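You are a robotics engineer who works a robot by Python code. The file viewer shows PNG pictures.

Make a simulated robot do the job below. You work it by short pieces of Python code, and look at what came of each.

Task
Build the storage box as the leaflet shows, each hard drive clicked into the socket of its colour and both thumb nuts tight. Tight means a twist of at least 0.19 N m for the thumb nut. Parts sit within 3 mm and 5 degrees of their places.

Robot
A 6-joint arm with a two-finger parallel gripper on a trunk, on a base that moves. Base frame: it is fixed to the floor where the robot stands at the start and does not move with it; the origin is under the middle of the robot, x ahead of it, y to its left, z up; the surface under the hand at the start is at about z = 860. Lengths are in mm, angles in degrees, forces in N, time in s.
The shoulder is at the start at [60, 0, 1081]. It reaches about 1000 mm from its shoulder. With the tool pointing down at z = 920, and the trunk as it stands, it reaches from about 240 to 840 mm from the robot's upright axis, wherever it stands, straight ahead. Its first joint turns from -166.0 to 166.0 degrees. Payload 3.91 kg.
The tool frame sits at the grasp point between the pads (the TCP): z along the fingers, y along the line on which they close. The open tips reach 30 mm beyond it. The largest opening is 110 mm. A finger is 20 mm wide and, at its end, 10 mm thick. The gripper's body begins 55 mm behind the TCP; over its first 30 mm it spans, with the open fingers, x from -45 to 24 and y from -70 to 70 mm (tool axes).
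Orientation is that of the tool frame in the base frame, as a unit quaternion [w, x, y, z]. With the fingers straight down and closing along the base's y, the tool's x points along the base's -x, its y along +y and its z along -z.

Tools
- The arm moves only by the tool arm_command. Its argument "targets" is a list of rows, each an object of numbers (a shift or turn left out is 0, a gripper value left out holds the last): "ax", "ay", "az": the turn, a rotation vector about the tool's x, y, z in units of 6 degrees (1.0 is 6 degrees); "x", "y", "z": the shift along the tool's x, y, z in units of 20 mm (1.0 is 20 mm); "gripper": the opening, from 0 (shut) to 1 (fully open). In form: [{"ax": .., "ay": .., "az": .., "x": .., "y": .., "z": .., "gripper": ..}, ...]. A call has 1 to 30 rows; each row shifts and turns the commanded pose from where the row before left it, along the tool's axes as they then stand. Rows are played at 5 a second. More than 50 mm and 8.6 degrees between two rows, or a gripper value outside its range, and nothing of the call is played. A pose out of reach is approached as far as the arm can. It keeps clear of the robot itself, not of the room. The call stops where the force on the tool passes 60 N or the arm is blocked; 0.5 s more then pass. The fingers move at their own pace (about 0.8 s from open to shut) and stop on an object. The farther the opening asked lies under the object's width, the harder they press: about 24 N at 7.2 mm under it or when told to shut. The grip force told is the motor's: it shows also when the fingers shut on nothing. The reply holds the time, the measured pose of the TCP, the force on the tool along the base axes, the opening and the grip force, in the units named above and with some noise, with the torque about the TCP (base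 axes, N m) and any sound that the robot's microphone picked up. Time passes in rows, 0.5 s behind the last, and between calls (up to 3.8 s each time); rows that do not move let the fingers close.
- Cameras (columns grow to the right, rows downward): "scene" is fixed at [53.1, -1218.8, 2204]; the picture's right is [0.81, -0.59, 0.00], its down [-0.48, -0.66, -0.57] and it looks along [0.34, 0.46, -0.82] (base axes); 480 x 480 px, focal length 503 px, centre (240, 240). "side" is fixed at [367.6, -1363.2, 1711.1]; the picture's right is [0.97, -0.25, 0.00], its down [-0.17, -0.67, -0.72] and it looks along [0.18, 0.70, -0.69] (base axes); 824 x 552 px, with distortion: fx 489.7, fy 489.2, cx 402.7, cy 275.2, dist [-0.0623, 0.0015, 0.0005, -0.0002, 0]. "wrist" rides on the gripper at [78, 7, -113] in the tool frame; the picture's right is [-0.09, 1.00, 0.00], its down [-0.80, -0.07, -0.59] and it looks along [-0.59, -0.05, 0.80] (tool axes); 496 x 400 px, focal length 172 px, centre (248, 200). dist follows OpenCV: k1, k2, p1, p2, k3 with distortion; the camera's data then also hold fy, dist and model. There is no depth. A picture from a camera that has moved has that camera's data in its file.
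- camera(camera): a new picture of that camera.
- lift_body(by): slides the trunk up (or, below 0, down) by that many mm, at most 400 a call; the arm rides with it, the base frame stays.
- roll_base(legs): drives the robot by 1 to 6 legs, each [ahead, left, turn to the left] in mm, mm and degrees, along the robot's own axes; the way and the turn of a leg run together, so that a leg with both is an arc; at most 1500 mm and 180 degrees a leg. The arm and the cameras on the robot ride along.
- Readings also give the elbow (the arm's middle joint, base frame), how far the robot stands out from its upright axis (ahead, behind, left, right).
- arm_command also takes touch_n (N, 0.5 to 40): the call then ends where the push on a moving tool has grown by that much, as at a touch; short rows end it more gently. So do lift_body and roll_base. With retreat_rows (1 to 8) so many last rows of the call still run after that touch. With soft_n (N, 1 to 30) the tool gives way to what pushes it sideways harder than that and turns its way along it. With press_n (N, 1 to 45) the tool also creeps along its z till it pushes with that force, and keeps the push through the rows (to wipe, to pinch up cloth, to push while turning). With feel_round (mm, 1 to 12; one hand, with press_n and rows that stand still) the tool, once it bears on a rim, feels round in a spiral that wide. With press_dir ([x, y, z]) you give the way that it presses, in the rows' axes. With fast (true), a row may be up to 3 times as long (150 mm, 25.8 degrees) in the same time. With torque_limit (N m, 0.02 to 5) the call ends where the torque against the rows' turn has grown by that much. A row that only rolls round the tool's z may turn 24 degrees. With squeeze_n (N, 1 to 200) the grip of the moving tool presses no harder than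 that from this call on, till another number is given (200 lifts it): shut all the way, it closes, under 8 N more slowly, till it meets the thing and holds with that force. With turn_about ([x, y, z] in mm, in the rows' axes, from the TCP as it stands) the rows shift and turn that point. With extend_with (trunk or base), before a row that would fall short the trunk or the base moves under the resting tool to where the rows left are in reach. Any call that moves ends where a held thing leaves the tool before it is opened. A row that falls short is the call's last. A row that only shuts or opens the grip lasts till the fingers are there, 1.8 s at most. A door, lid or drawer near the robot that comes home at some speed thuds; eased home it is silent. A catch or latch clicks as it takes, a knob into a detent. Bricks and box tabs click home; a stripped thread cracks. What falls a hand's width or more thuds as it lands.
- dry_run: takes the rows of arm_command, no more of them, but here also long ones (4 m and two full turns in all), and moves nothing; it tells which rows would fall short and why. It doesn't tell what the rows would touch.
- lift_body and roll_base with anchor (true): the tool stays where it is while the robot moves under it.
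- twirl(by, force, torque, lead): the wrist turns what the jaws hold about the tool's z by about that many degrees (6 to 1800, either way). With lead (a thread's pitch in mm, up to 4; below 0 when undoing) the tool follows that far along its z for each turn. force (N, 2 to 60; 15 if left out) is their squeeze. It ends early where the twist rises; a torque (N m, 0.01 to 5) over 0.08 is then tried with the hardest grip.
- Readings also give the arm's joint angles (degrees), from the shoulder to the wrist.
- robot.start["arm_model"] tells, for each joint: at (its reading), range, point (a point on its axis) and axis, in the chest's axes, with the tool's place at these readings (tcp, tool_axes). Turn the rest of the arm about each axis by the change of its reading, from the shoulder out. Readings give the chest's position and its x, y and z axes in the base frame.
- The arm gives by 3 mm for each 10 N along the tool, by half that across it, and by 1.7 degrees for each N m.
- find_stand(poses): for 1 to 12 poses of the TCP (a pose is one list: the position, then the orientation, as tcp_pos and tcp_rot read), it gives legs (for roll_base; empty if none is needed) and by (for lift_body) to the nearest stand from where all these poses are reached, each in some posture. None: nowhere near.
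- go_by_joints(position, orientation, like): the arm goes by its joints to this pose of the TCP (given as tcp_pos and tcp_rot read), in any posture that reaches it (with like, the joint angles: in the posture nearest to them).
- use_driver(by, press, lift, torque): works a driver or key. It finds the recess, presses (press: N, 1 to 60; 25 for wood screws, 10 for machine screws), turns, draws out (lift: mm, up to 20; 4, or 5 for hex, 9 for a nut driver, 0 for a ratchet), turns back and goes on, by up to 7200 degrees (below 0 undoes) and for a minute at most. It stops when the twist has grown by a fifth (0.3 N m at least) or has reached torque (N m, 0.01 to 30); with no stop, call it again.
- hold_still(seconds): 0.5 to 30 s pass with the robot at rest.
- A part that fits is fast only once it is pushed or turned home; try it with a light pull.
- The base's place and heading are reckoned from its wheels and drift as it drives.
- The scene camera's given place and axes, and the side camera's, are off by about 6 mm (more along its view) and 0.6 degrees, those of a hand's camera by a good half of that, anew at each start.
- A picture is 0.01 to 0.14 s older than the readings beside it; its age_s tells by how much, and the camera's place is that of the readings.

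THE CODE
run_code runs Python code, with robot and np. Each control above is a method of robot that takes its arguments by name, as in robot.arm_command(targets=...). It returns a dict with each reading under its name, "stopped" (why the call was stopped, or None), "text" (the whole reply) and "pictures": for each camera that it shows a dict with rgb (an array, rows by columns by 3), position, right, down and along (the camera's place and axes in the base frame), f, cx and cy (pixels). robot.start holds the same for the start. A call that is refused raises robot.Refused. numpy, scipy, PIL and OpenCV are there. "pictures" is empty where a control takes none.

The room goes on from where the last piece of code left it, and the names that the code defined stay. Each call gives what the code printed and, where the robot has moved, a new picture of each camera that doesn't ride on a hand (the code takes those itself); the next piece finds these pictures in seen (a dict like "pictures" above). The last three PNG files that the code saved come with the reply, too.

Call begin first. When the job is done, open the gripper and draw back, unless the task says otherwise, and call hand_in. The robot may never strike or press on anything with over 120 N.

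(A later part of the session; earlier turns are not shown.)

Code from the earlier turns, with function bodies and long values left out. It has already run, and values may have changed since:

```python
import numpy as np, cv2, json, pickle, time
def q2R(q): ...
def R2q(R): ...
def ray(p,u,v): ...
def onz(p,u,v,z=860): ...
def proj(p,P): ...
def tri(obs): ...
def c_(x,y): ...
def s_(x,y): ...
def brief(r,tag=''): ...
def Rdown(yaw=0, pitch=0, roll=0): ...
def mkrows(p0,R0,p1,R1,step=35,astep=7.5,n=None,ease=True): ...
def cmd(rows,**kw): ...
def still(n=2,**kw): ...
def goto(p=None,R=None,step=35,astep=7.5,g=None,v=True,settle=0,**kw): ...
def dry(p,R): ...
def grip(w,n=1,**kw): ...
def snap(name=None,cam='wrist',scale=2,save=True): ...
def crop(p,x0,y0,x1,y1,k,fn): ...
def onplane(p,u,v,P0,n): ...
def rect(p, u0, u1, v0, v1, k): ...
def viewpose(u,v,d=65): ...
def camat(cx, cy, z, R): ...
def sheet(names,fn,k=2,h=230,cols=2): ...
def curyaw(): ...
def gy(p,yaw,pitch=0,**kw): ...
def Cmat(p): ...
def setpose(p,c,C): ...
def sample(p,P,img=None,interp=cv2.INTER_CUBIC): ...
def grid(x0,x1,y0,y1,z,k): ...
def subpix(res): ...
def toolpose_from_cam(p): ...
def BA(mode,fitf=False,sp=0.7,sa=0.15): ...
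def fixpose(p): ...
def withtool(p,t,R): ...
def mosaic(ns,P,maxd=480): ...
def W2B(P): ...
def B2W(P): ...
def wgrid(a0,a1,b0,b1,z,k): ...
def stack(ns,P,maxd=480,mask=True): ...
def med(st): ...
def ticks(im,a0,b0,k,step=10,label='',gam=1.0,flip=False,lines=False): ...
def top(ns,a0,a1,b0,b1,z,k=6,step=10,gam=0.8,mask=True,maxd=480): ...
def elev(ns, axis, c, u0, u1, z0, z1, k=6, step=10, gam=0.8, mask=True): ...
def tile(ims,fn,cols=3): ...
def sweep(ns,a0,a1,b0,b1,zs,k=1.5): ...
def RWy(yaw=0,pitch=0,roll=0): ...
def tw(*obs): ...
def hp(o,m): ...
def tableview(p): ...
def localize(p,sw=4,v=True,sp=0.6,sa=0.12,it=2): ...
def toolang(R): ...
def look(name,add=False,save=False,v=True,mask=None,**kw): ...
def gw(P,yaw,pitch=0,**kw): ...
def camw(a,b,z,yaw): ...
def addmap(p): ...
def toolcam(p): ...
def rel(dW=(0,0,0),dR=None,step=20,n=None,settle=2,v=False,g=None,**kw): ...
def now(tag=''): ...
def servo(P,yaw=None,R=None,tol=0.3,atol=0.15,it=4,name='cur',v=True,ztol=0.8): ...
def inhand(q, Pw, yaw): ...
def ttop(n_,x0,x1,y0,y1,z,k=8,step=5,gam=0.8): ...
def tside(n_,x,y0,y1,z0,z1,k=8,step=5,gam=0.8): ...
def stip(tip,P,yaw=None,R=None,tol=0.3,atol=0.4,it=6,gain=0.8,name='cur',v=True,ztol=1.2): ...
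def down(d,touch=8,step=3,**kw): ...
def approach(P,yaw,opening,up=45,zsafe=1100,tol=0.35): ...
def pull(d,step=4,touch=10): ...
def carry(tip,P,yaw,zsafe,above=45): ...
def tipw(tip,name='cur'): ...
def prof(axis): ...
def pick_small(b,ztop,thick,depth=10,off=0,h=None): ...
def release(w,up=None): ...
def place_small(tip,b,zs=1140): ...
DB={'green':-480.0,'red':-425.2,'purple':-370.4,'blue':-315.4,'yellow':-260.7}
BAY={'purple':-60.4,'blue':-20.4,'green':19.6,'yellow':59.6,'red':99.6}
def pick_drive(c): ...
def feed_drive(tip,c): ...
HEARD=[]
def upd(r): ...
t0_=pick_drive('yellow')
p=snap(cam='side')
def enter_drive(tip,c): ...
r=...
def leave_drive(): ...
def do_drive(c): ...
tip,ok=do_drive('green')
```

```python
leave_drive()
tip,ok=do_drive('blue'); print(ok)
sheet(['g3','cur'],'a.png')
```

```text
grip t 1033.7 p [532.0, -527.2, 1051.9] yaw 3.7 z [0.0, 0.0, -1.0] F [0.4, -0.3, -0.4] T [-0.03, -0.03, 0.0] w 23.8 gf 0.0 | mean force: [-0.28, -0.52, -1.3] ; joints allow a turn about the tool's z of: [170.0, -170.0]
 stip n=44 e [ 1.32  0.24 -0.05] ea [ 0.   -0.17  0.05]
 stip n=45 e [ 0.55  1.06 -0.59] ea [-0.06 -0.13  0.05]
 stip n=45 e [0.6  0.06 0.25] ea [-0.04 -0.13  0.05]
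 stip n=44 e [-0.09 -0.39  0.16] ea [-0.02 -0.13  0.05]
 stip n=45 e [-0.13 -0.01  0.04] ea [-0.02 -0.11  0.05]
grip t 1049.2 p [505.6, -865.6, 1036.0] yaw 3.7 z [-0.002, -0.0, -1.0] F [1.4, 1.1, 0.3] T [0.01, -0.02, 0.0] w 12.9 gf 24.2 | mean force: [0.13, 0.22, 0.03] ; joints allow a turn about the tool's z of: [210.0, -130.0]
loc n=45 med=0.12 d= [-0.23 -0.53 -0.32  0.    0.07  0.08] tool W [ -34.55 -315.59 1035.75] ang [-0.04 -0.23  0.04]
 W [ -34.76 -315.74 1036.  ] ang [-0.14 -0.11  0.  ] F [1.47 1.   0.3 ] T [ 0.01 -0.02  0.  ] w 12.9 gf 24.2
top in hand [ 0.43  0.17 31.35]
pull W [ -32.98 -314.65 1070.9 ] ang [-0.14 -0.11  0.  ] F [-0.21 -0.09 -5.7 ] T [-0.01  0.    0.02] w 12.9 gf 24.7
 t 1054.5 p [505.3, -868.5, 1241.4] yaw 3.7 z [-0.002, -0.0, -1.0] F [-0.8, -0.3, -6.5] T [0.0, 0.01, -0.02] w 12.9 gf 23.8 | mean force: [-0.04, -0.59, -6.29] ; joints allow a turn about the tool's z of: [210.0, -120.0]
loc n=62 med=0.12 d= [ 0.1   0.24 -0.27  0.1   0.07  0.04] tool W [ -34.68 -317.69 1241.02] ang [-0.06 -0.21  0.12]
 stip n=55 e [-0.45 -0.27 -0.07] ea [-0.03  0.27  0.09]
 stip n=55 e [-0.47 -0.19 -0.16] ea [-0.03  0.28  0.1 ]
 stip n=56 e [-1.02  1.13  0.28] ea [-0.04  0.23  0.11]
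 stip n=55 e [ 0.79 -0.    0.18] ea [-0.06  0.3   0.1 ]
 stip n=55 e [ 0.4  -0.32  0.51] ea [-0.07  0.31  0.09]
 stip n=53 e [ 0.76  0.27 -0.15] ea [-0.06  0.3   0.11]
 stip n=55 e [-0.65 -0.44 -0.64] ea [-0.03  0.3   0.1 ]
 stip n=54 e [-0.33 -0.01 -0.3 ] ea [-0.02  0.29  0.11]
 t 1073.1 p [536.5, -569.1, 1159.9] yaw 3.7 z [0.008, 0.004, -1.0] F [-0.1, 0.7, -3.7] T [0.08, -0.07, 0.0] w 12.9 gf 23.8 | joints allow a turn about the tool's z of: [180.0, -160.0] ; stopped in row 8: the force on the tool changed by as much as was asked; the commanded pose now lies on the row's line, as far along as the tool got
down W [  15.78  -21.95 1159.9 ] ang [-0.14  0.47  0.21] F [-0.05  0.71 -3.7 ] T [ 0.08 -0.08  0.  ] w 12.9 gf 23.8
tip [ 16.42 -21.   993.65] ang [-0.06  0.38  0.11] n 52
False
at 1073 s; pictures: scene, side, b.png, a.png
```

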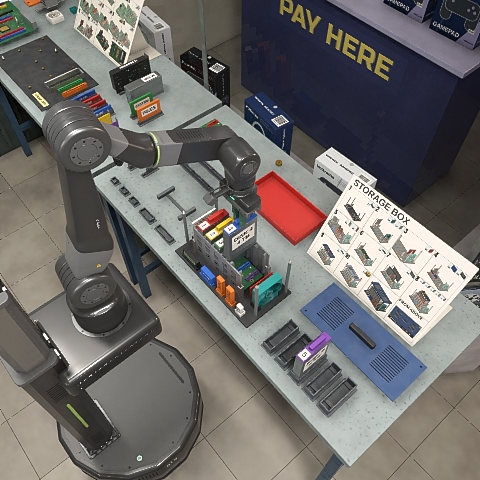

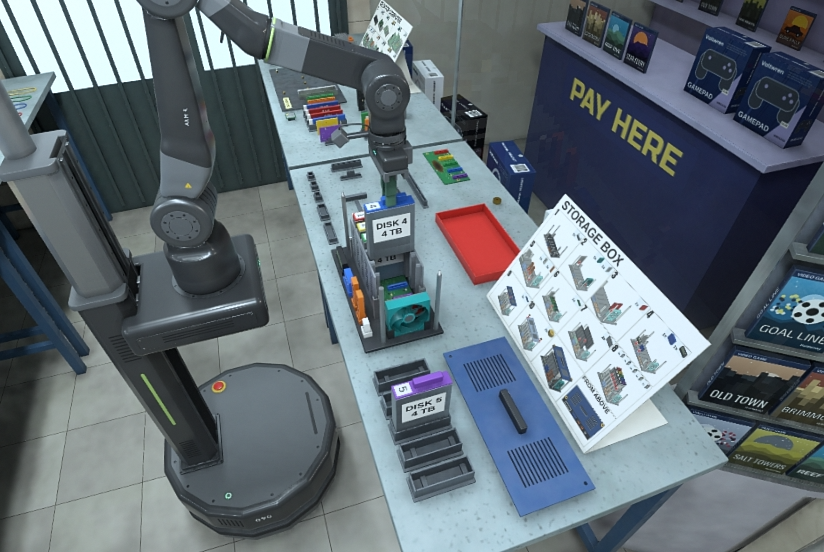

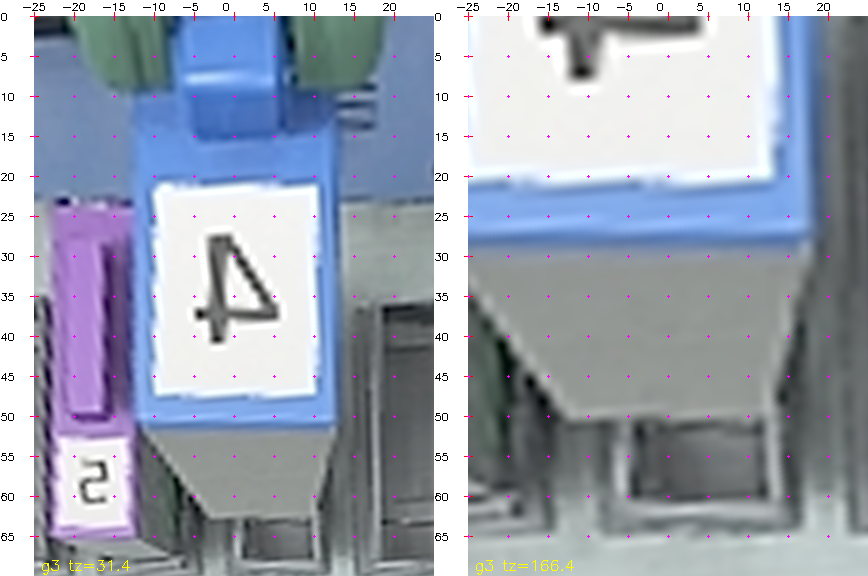

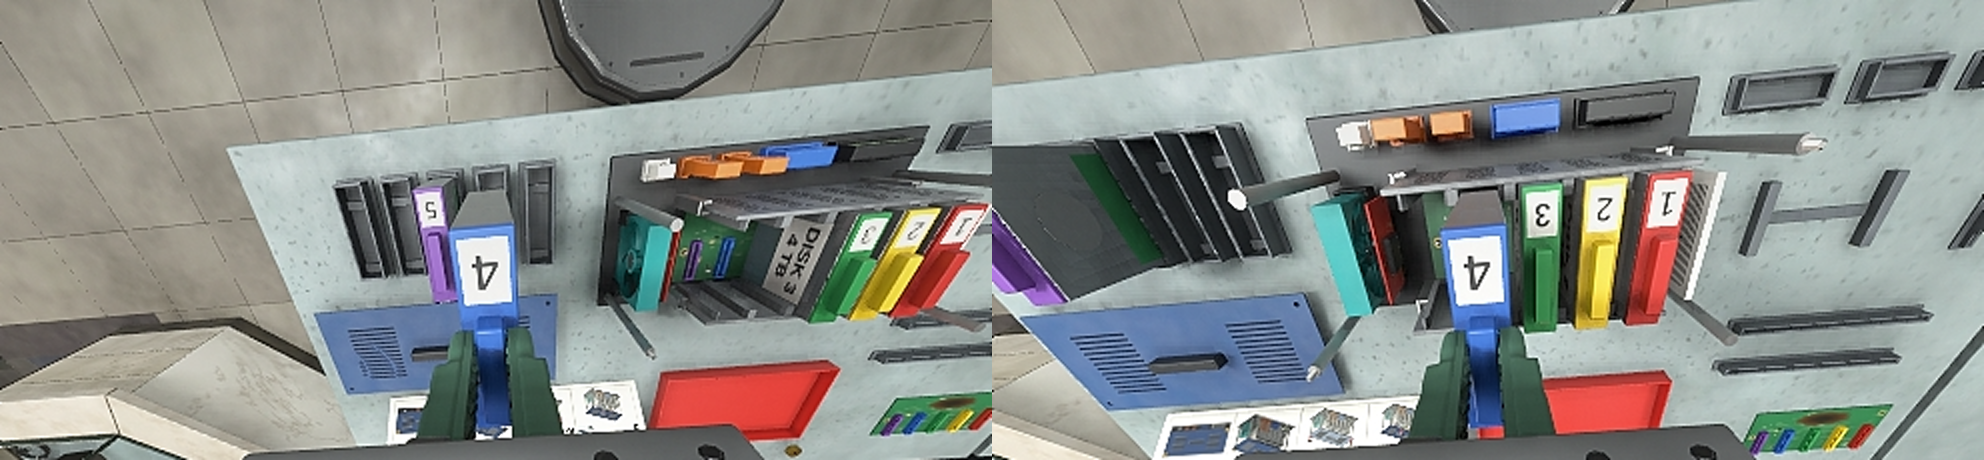

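```python
tip[0]=-0.3
rel([-1.5,0.4,4],n=2)
q=stip(tip,[14.8,BAY['blue'],997.5],0,tol=0.35,it=6,atol=0.33)
def enter2(tip,c):
    r=down(18,touch=4,step=1.2); t=tipw(tip)
    if r['stopped']: return False
    r=down(40,touch=6,step=3); t=tipw(tip)
    if r['stopped']: return False
    e=np.array([15.0,BAY[c],0])-t; e[:2]*=0.6; e[2]=-(t[2]-897)
    r=rel(e,n=14,touch_n=6); now(); t=tipw(tip)
    if r['stopped']: return False
    n0=len(HEARD)
    r=down(15,touch=8,step=1); t=tipw(tip)
    r=still(10,press_n=18); brief(r); t=tipw(tip)
    return len(HEARD)>n0 and t[2]<886
ok=enter2(tip,'blue'); print(ok)
sheet(['cur'],'a.png',cols=1)
```

```text
stip n=57 e [-0.13  0.6  -0.89] ea [-0.03  0.27  0.11]
 stip n=53 e [-0.43  0.33 -0.57] ea [-0.03  0.28  0.09]
 stip n=53 e [ 0.15 -0.57 -1.07] ea [-0.04  0.3   0.1 ]
 stip n=55 e [ 0.06 -0.54 -1.14] ea [-0.03  0.29  0.11]
 stip n=55 e [ 0.39 -0.02 -0.63] ea [-0.02  0.27  0.11]
 stip n=53 e [ 0.39 -0.04 -0.63] ea [-0.03  0.29  0.09]
 stip n=53 e [ 0.04 -0.33 -0.25] ea [-0.03  0.29  0.1 ]
down W [  13.43  -19.49 1146.7 ] ang [-0.14  0.34 -0.01] F [-0.27  0.42 -5.7 ] T [ 0.    0.   -0.02] w 12.9 gf 23.3
tip [ 14.77 -20.3  979.89] ang [-0.09  0.24  0.04] n 47
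down W [  12.94  -20.96 1105.  ] ang [-0.14  0.34 -0.01] F [-0.66  0.65 -5.5 ] T [-0.02  0.01  0.  ] w 12.9 gf 24.0
tip [ 14.31 -20.57 938.16] ang [-0.08  0.33  0.07] n 37
 W [  13.91  -19.92 1064.5 ] ang [-0.14  0.34 -0.01] F [-0.03 -0.5  -5.9 ] T [0.   0.   0.02] w 12.9 gf 24.1
tip [ 15.22 -19.8  898.38] ang [-0.08  0.25  0.05] n 26
  ** 1092.7 heard: snap
down W [  13.56  -20.6  1051.2 ] ang [-0.14  0.11 -0.  ] F [ 1.42  0.31 -3.  ] T [-0.04  0.17 -0.06] w 12.9 gf 23.9
tip [ 15.58 -20.22 884.73] ang [-0.07  0.1   0.01] n 21
 t 1094.9 p [534.1, -567.9, 1051.1] yaw 3.7 z [0.004, 0.0, -1.0] F [-0.4, 1.9, 11.9] T [-0.02, 0.14, -0.03] w 12.9 gf 23.8 | mean force: [1.17, 1.55, 10.86] ; joints allow a turn about the tool's z of: [180.0, -160.0]
tip [ 16.04 -20.3  884.68] ang [-0.09  0.35  0.03] n 21
True
at 1095 s; pictures: scene, side, a.png
```

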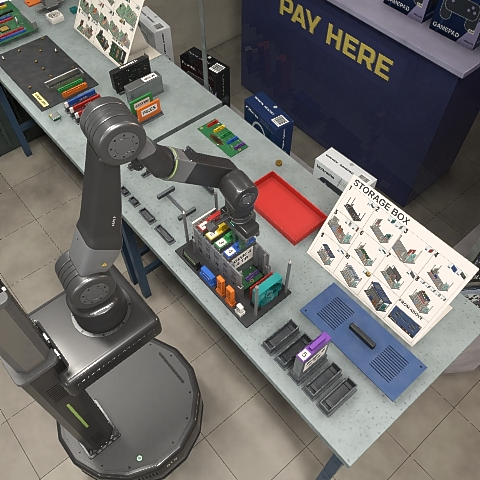

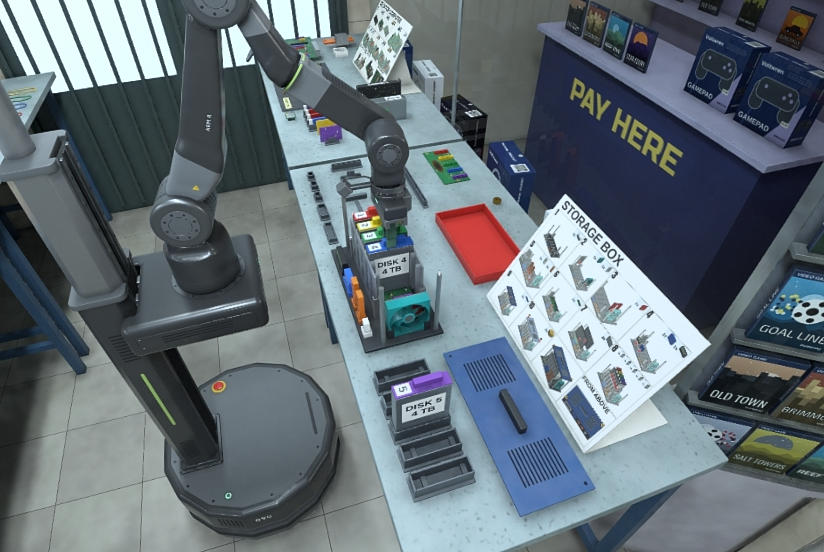

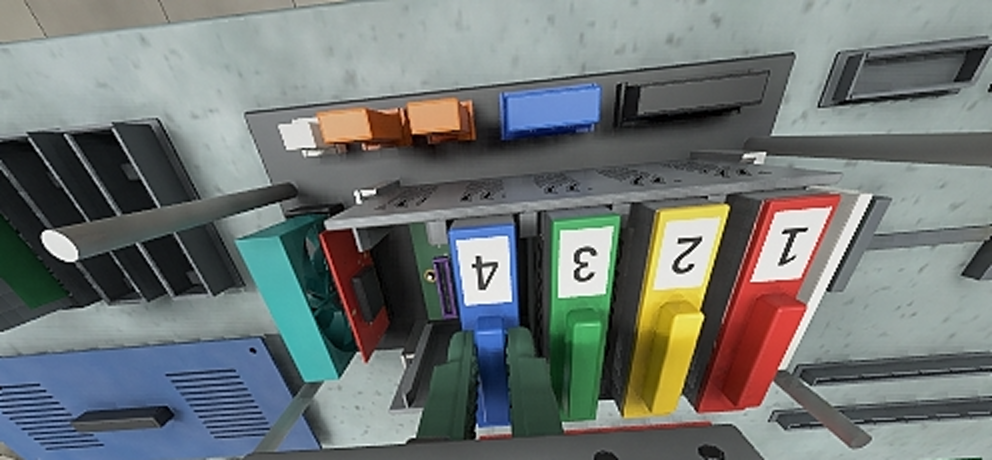

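```python
import inspect
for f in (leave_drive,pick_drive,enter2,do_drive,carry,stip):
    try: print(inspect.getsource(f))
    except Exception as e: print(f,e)
print(DB,BAY)
leave_drive()
```

```text
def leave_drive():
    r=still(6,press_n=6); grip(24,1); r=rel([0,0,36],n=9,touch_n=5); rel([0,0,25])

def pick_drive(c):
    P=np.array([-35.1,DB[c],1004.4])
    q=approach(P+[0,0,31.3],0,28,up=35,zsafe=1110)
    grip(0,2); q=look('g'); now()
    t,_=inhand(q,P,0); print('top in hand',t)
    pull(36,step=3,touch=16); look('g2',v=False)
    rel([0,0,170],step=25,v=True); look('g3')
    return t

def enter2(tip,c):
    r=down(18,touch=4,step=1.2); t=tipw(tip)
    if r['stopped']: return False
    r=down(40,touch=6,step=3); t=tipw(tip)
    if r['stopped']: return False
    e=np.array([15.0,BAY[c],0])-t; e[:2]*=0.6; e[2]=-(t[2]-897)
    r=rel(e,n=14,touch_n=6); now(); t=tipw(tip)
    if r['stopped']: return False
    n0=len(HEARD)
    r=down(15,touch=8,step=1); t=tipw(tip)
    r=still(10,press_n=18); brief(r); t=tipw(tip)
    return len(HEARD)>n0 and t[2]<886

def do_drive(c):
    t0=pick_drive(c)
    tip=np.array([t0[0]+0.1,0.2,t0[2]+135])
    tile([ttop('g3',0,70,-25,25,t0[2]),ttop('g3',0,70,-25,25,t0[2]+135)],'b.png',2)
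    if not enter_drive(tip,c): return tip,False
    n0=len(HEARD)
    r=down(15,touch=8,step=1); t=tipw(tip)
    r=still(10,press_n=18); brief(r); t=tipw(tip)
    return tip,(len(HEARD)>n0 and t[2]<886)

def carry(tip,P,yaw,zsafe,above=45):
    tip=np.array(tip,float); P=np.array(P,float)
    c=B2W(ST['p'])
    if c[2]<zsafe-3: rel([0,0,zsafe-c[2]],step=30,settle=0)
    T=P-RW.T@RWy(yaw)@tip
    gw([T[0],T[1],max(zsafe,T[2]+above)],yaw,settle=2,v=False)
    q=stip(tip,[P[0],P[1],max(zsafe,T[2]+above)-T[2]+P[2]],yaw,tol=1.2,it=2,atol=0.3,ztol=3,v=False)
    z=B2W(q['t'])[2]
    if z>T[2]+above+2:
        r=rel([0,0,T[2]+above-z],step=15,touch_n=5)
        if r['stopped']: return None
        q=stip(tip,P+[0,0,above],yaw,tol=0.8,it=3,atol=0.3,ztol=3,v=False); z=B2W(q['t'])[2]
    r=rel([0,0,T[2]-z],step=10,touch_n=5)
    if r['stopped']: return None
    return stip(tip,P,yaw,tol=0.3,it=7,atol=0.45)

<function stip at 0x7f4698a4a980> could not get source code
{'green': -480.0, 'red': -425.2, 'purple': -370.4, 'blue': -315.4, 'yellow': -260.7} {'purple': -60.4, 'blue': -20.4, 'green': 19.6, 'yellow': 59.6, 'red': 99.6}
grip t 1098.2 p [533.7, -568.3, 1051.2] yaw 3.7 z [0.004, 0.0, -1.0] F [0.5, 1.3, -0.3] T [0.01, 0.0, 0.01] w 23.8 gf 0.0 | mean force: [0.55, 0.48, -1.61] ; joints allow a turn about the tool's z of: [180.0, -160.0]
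at 1102 s; pictures: scene, side
```

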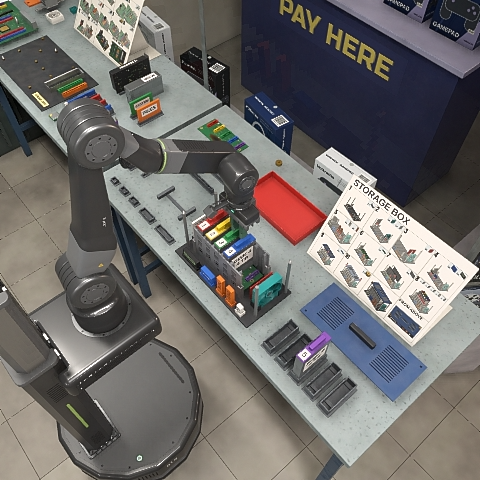

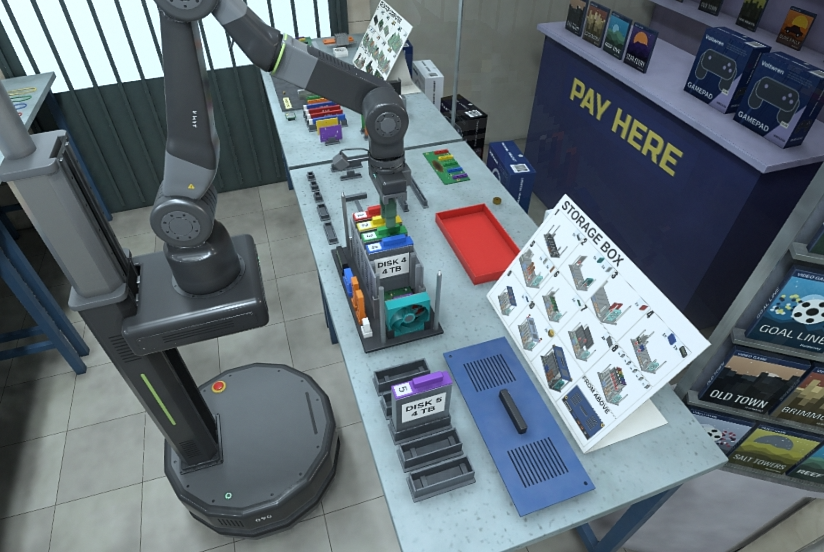

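```python
t0=pick_drive('purple')
tile([ttop('g3',0,70,-25,25,t0[2]),ttop('g3',0,70,-25,25,t0[2]+135)],'b.png',2)
print(t0)
```

```text
stip n=45 e [-1.07 -0.3   0.91] ea [-0.03 -0.25  0.05]
 stip n=44 e [-1.07 -0.23  0.77] ea [-0.03 -0.22  0.05]
 stip n=45 e [0.2  0.49 0.69] ea [-0.08 -0.23  0.04]
 stip n=45 e [ 0.34 -0.3   0.63] ea [-0.11 -0.19  0.04]
grip t 1113.1 p [508.0, -920.2, 1035.8] yaw 3.7 z [0.004, -0.004, -1.0] F [0.6, -0.4, 0.6] T [0.02, 0.03, 0.03] w 12.7 gf 24.3 | mean force: [-0.08, -0.1, 0.11] ; joints allow a turn about the tool's z of: [220.0, -120.0]
loc n=45 med=0.16 d= [ 0.09 -0.05 -0.74  0.05  0.05  0.11] tool W [ -35.48 -370.34 1035.21] ang [-0.04  0.16 -0.13]
 W [ -35.99 -370.38 1035.8 ] ang [-0.14  0.22 -0.24] F [ 0.57 -0.44  0.6 ] T [0.02 0.03 0.03] w 12.7 gf 24.3
top in hand [-0.3   0.01 30.81]
pull W [ -34.25 -369.89 1070.9 ] ang [-0.14  0.11 -0.23] F [-0.01 -0.1  -5.6 ] T [0.02 0.02 0.01] w 12.7 gf 23.9
 t 1118.5 p [507.8, -920.7, 1243.7] yaw 3.7 z [0.002, -0.004, -1.0] F [-0.4, -0.4, -6.3] T [0.01, 0.01, 0.02] w 12.7 gf 24.1 | mean force: [-0.2, -0.07, -5.79] ; joints allow a turn about the tool's z of: [220.0, -120.0]
loc n=62 med=0.12 d= [ 0.18 -0.04 -1.03  0.04 -0.05  0.04] tool W [ -36.11 -371.   1241.87] ang [-0.09  0.15 -0.22]
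[-0.3   0.01 30.81]
at 1119 s; pictures: scene, side, b.png
```

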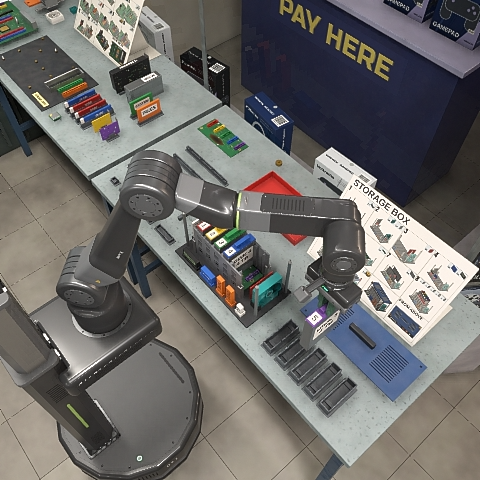

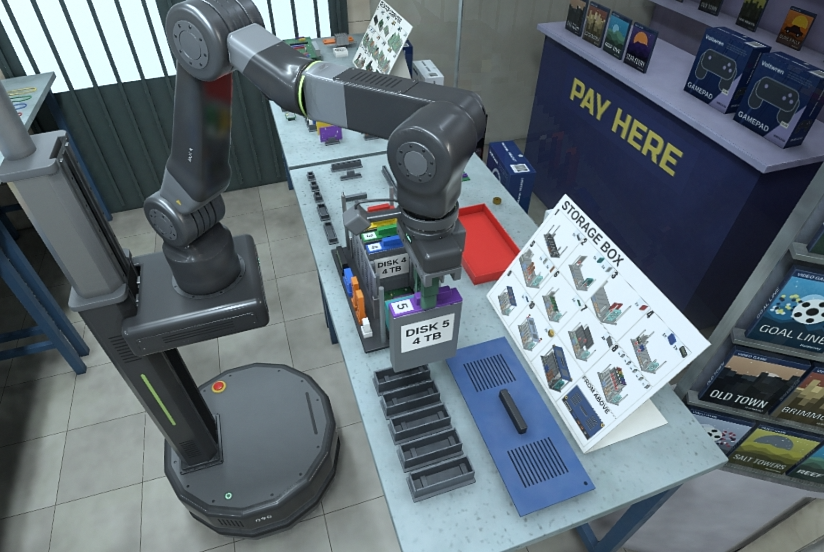

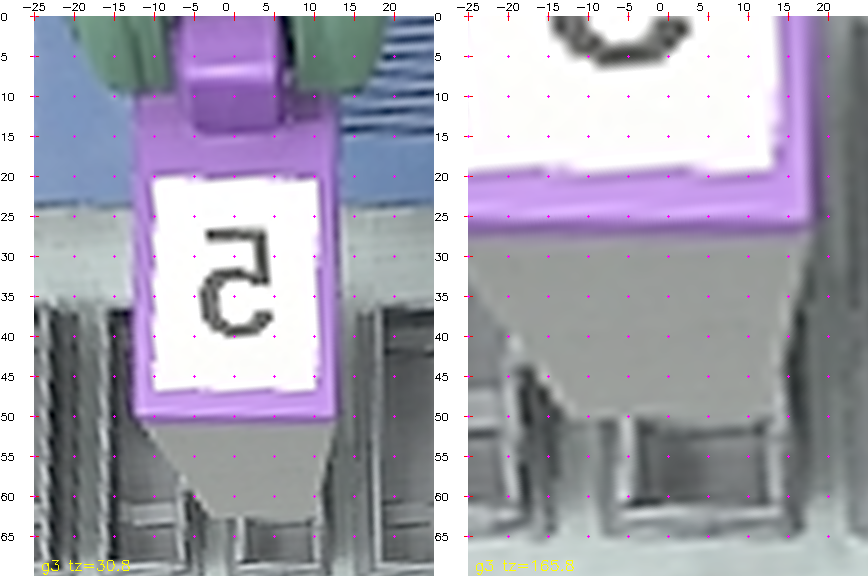

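```python
tip=[-0.45,0.3,t0[2]+135]
q=carry(tip,[14.8,BAY['purple'],998],0,1240,above=40)
if q is not None:
    ok=enter2(tip,'purple'); print(ok)
```

```text
stip n=64 e [-0.15  0.03  0.75] ea [ 0.09 -0.06 -0.17]
down W [  12.76  -61.23 1144.9 ] ang [ 0.09 -0.   -0.11] F [-0.21 -0.09 -5.7 ] T [ 0.04 -0.03 -0.01] w 12.7 gf 24.2
tip [ 13.93 -61.19 979.09] ang [ 0.14  0.   -0.05] n 50
down W [  15.17  -59.69 1104.4 ] ang [ 0.09 -0.12 -0.23] F [-0.63 -0.36 -5.8 ] T [-0.06  0.02 -0.01] w 12.7 gf 24.6
tip [ 15.03 -59.91 938.69] ang [ 0.13 -0.13 -0.14] n 34
 W [  14.3   -60.73 1062.4 ] ang [ 0.09 -0.12 -0.11] F [ 0.62  0.26 -6.5 ] T [ 0.05  0.02 -0.05] w 12.7 gf 23.7
tip [ 14.91 -61.48 897.04] ang [ 0.14 -0.04 -0.07] n 19
  ** 1142.9 heard: snap
 t 1142.9 p [537.8, -606.3, 1049.6] yaw 3.9 z [0.0, -0.002, -1.0] F [-0.3, -0.8, -4.1] T [0.05, 0.03, -0.03] w 12.7 gf 24.2 | mean force: [0.78, 1.34, 1.72] ; joints allow a turn about the tool's z of: [180.0, -160.0] ; heard: snap ; stopped in row 17: the force on the tool changed by as much as was asked; the commanded pose now lies on the row's line, as far along as the tool got
down W [  14.6   -59.15 1049.6 ] ang [ 0.09 -0.   -0.11] F [-0.35 -0.78 -4.1 ] T [ 0.05  0.03 -0.03] w 12.7 gf 24.2
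tip [ 14.63 -60.32 884.74] ang [ 0.14 -0.01 -0.1 ] n 15
 t 1145.1 p [537.8, -606.3, 1049.6] yaw 3.9 z [0.0, -0.002, -1.0] F [0.3, 2.8, 10.8] T [0.06, 0.13, -0.11] w 12.7 gf 23.8 | mean force: [-0.32, 0.68, 10.74] ; joints allow a turn about the tool's z of: [180.0, -160.0]
tip [ 14.7  -60.37 884.68] ang [ 0.16  0.01 -0.11] n 14
True
at 1145 s; pictures: scene, side
```

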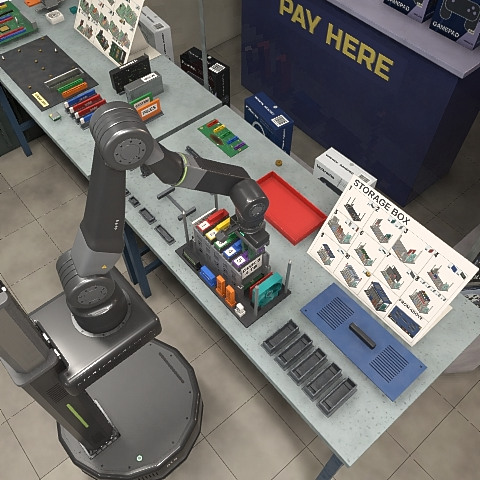

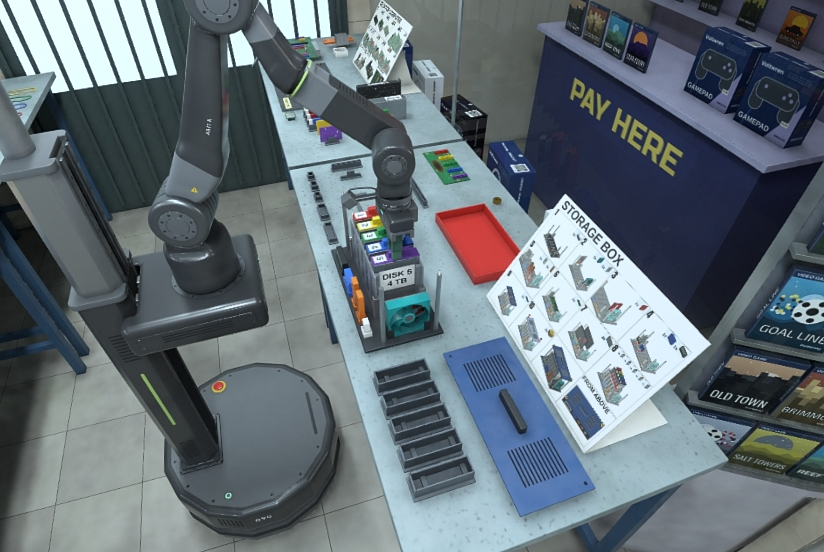

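```python
leave_drive()
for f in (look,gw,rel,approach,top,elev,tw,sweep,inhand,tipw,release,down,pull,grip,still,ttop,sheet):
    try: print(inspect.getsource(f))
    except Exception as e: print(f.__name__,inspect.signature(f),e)
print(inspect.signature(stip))
```

```text
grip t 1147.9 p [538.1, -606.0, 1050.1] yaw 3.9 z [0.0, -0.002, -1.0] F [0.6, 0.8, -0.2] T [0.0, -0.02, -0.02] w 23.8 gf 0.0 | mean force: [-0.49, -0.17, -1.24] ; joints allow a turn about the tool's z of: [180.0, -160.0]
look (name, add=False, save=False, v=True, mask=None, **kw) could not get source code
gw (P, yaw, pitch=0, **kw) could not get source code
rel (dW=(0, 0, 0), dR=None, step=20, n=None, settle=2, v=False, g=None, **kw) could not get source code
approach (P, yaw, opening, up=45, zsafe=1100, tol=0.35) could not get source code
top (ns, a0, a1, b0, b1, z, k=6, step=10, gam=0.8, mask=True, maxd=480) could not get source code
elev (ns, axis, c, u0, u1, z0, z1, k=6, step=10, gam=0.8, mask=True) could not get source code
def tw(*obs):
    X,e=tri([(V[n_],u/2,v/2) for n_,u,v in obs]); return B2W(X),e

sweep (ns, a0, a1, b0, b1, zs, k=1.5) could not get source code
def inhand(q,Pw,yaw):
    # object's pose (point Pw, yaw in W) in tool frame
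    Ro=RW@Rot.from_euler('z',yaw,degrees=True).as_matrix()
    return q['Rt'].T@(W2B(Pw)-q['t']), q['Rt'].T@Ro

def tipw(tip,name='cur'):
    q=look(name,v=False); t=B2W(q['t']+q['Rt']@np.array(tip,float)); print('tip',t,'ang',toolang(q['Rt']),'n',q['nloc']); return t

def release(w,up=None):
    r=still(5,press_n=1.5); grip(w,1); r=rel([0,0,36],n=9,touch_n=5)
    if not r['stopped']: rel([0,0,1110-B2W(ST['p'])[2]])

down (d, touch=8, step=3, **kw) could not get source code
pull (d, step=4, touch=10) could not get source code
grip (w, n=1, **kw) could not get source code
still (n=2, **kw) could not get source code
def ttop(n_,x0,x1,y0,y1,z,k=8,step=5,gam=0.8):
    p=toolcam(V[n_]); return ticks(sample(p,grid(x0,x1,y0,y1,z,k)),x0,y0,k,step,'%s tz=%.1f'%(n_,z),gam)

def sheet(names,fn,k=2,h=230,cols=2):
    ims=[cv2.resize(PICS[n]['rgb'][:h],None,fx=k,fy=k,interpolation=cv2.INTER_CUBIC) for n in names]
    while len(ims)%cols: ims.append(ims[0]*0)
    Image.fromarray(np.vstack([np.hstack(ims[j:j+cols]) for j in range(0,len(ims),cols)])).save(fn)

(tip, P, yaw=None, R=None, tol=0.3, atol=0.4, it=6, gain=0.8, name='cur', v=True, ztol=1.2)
at 1152 s; pictures: scene, side
```

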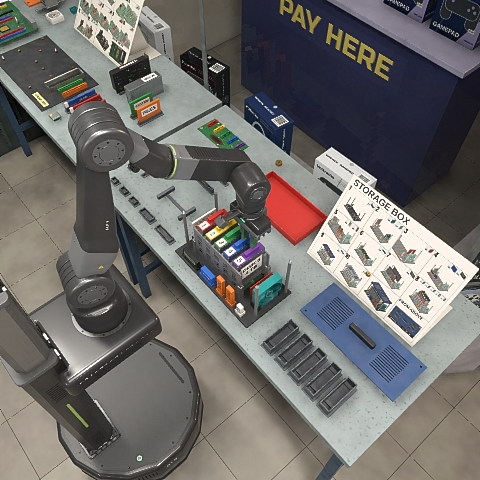

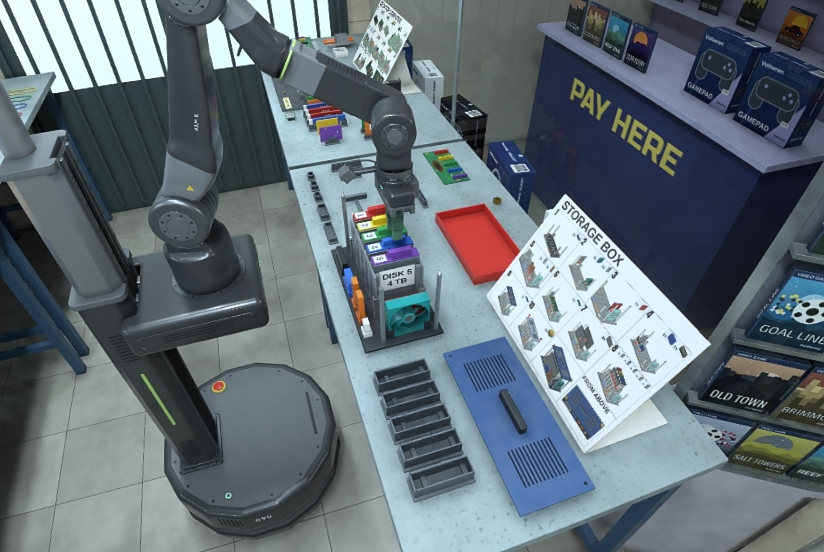

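```python
grip(80,1)
Sn=[]
for i,(P,yw) in enumerate([((90,-165,1105),0),((20,-150,1105),0),((15,20,1110),0),((20,165,1105),0),((-30,150,1105),0),((-45,185,1105),90),((15,130,1105),90),((-45,130,1105),-90)]):
    r=gw(P,yw,settle=3,v=False)
    if r['stopped']: print(r['stopped']); break
    look('S%d'%i); Sn.append('S%d'%i)
sheet(Sn[:4],'a.png',2,h=400); sheet(Sn[4:],'b.png',2,h=400)
```

```text
grip t 1152.9 p [536.9, -608.7, 1110.1] yaw 3.9 z [-0.004, -0.0, -1.0] F [0.3, 0.2, 0.5] T [0.0, 0.01, -0.03] w 80.3 gf 0.0 | mean force: [-0.04, 0.13, -0.12] ; joints allow a turn about the tool's z of: [180.0, -160.0]
loc n=108 med=0.08 d= [ 0.31 -0.74 -0.7   0.02  0.02 -0.04] tool W [  91.37 -164.6  1105.  ] ang [ 0.18  0.09 -0.17]
loc n=54 med=0.14 d= [-0.12 -0.87 -0.93  0.04  0.1   0.05] tool W [  19.67 -150.83 1103.93] ang [-0.36  0.11 -0.12]
loc n=46 med=0.09 d= [ 0.25 -0.35  0.13  0.01 -0.03 -0.01] tool W [  16.19   21.99 1110.93] ang [ 0.12 -0.01  0.15]
loc n=69 med=0.07 d= [ 0.13 -0.38  0.14 -0.02  0.02 -0.02] tool W [  19.87  164.84 1104.31] ang [ 0.11 -0.    0.13]
loc n=63 med=0.07 d= [-0.26  0.01 -0.21 -0.02 -0.04  0.04] tool W [ -30.3   148.78 1105.17] ang [ 0.11 -0.18 -0.17]
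loc n=70 med=0.11 d= [-0.03  0.24  0.28 -0.02 -0.02  0.02] tool W [ -44.4  185.1 1102.3] ang [89.81  0.2  -0.07]
loc n=88 med=0.11 d= [ 0.4   0.06 -0.47 -0.03 -0.03 -0.03] tool W [  17.6   131.22 1106.92] ang [89.78  0.18 -0.05]
loc n=64 med=0.09 d= [-0.54  0.18 -0.07  0.    0.06  0.04] tool W [ -44.55  129.67 1106.14] ang [-89.82  -0.28  -0.13]
at 1175 s; pictures: scene, side, a.png, b.png
```

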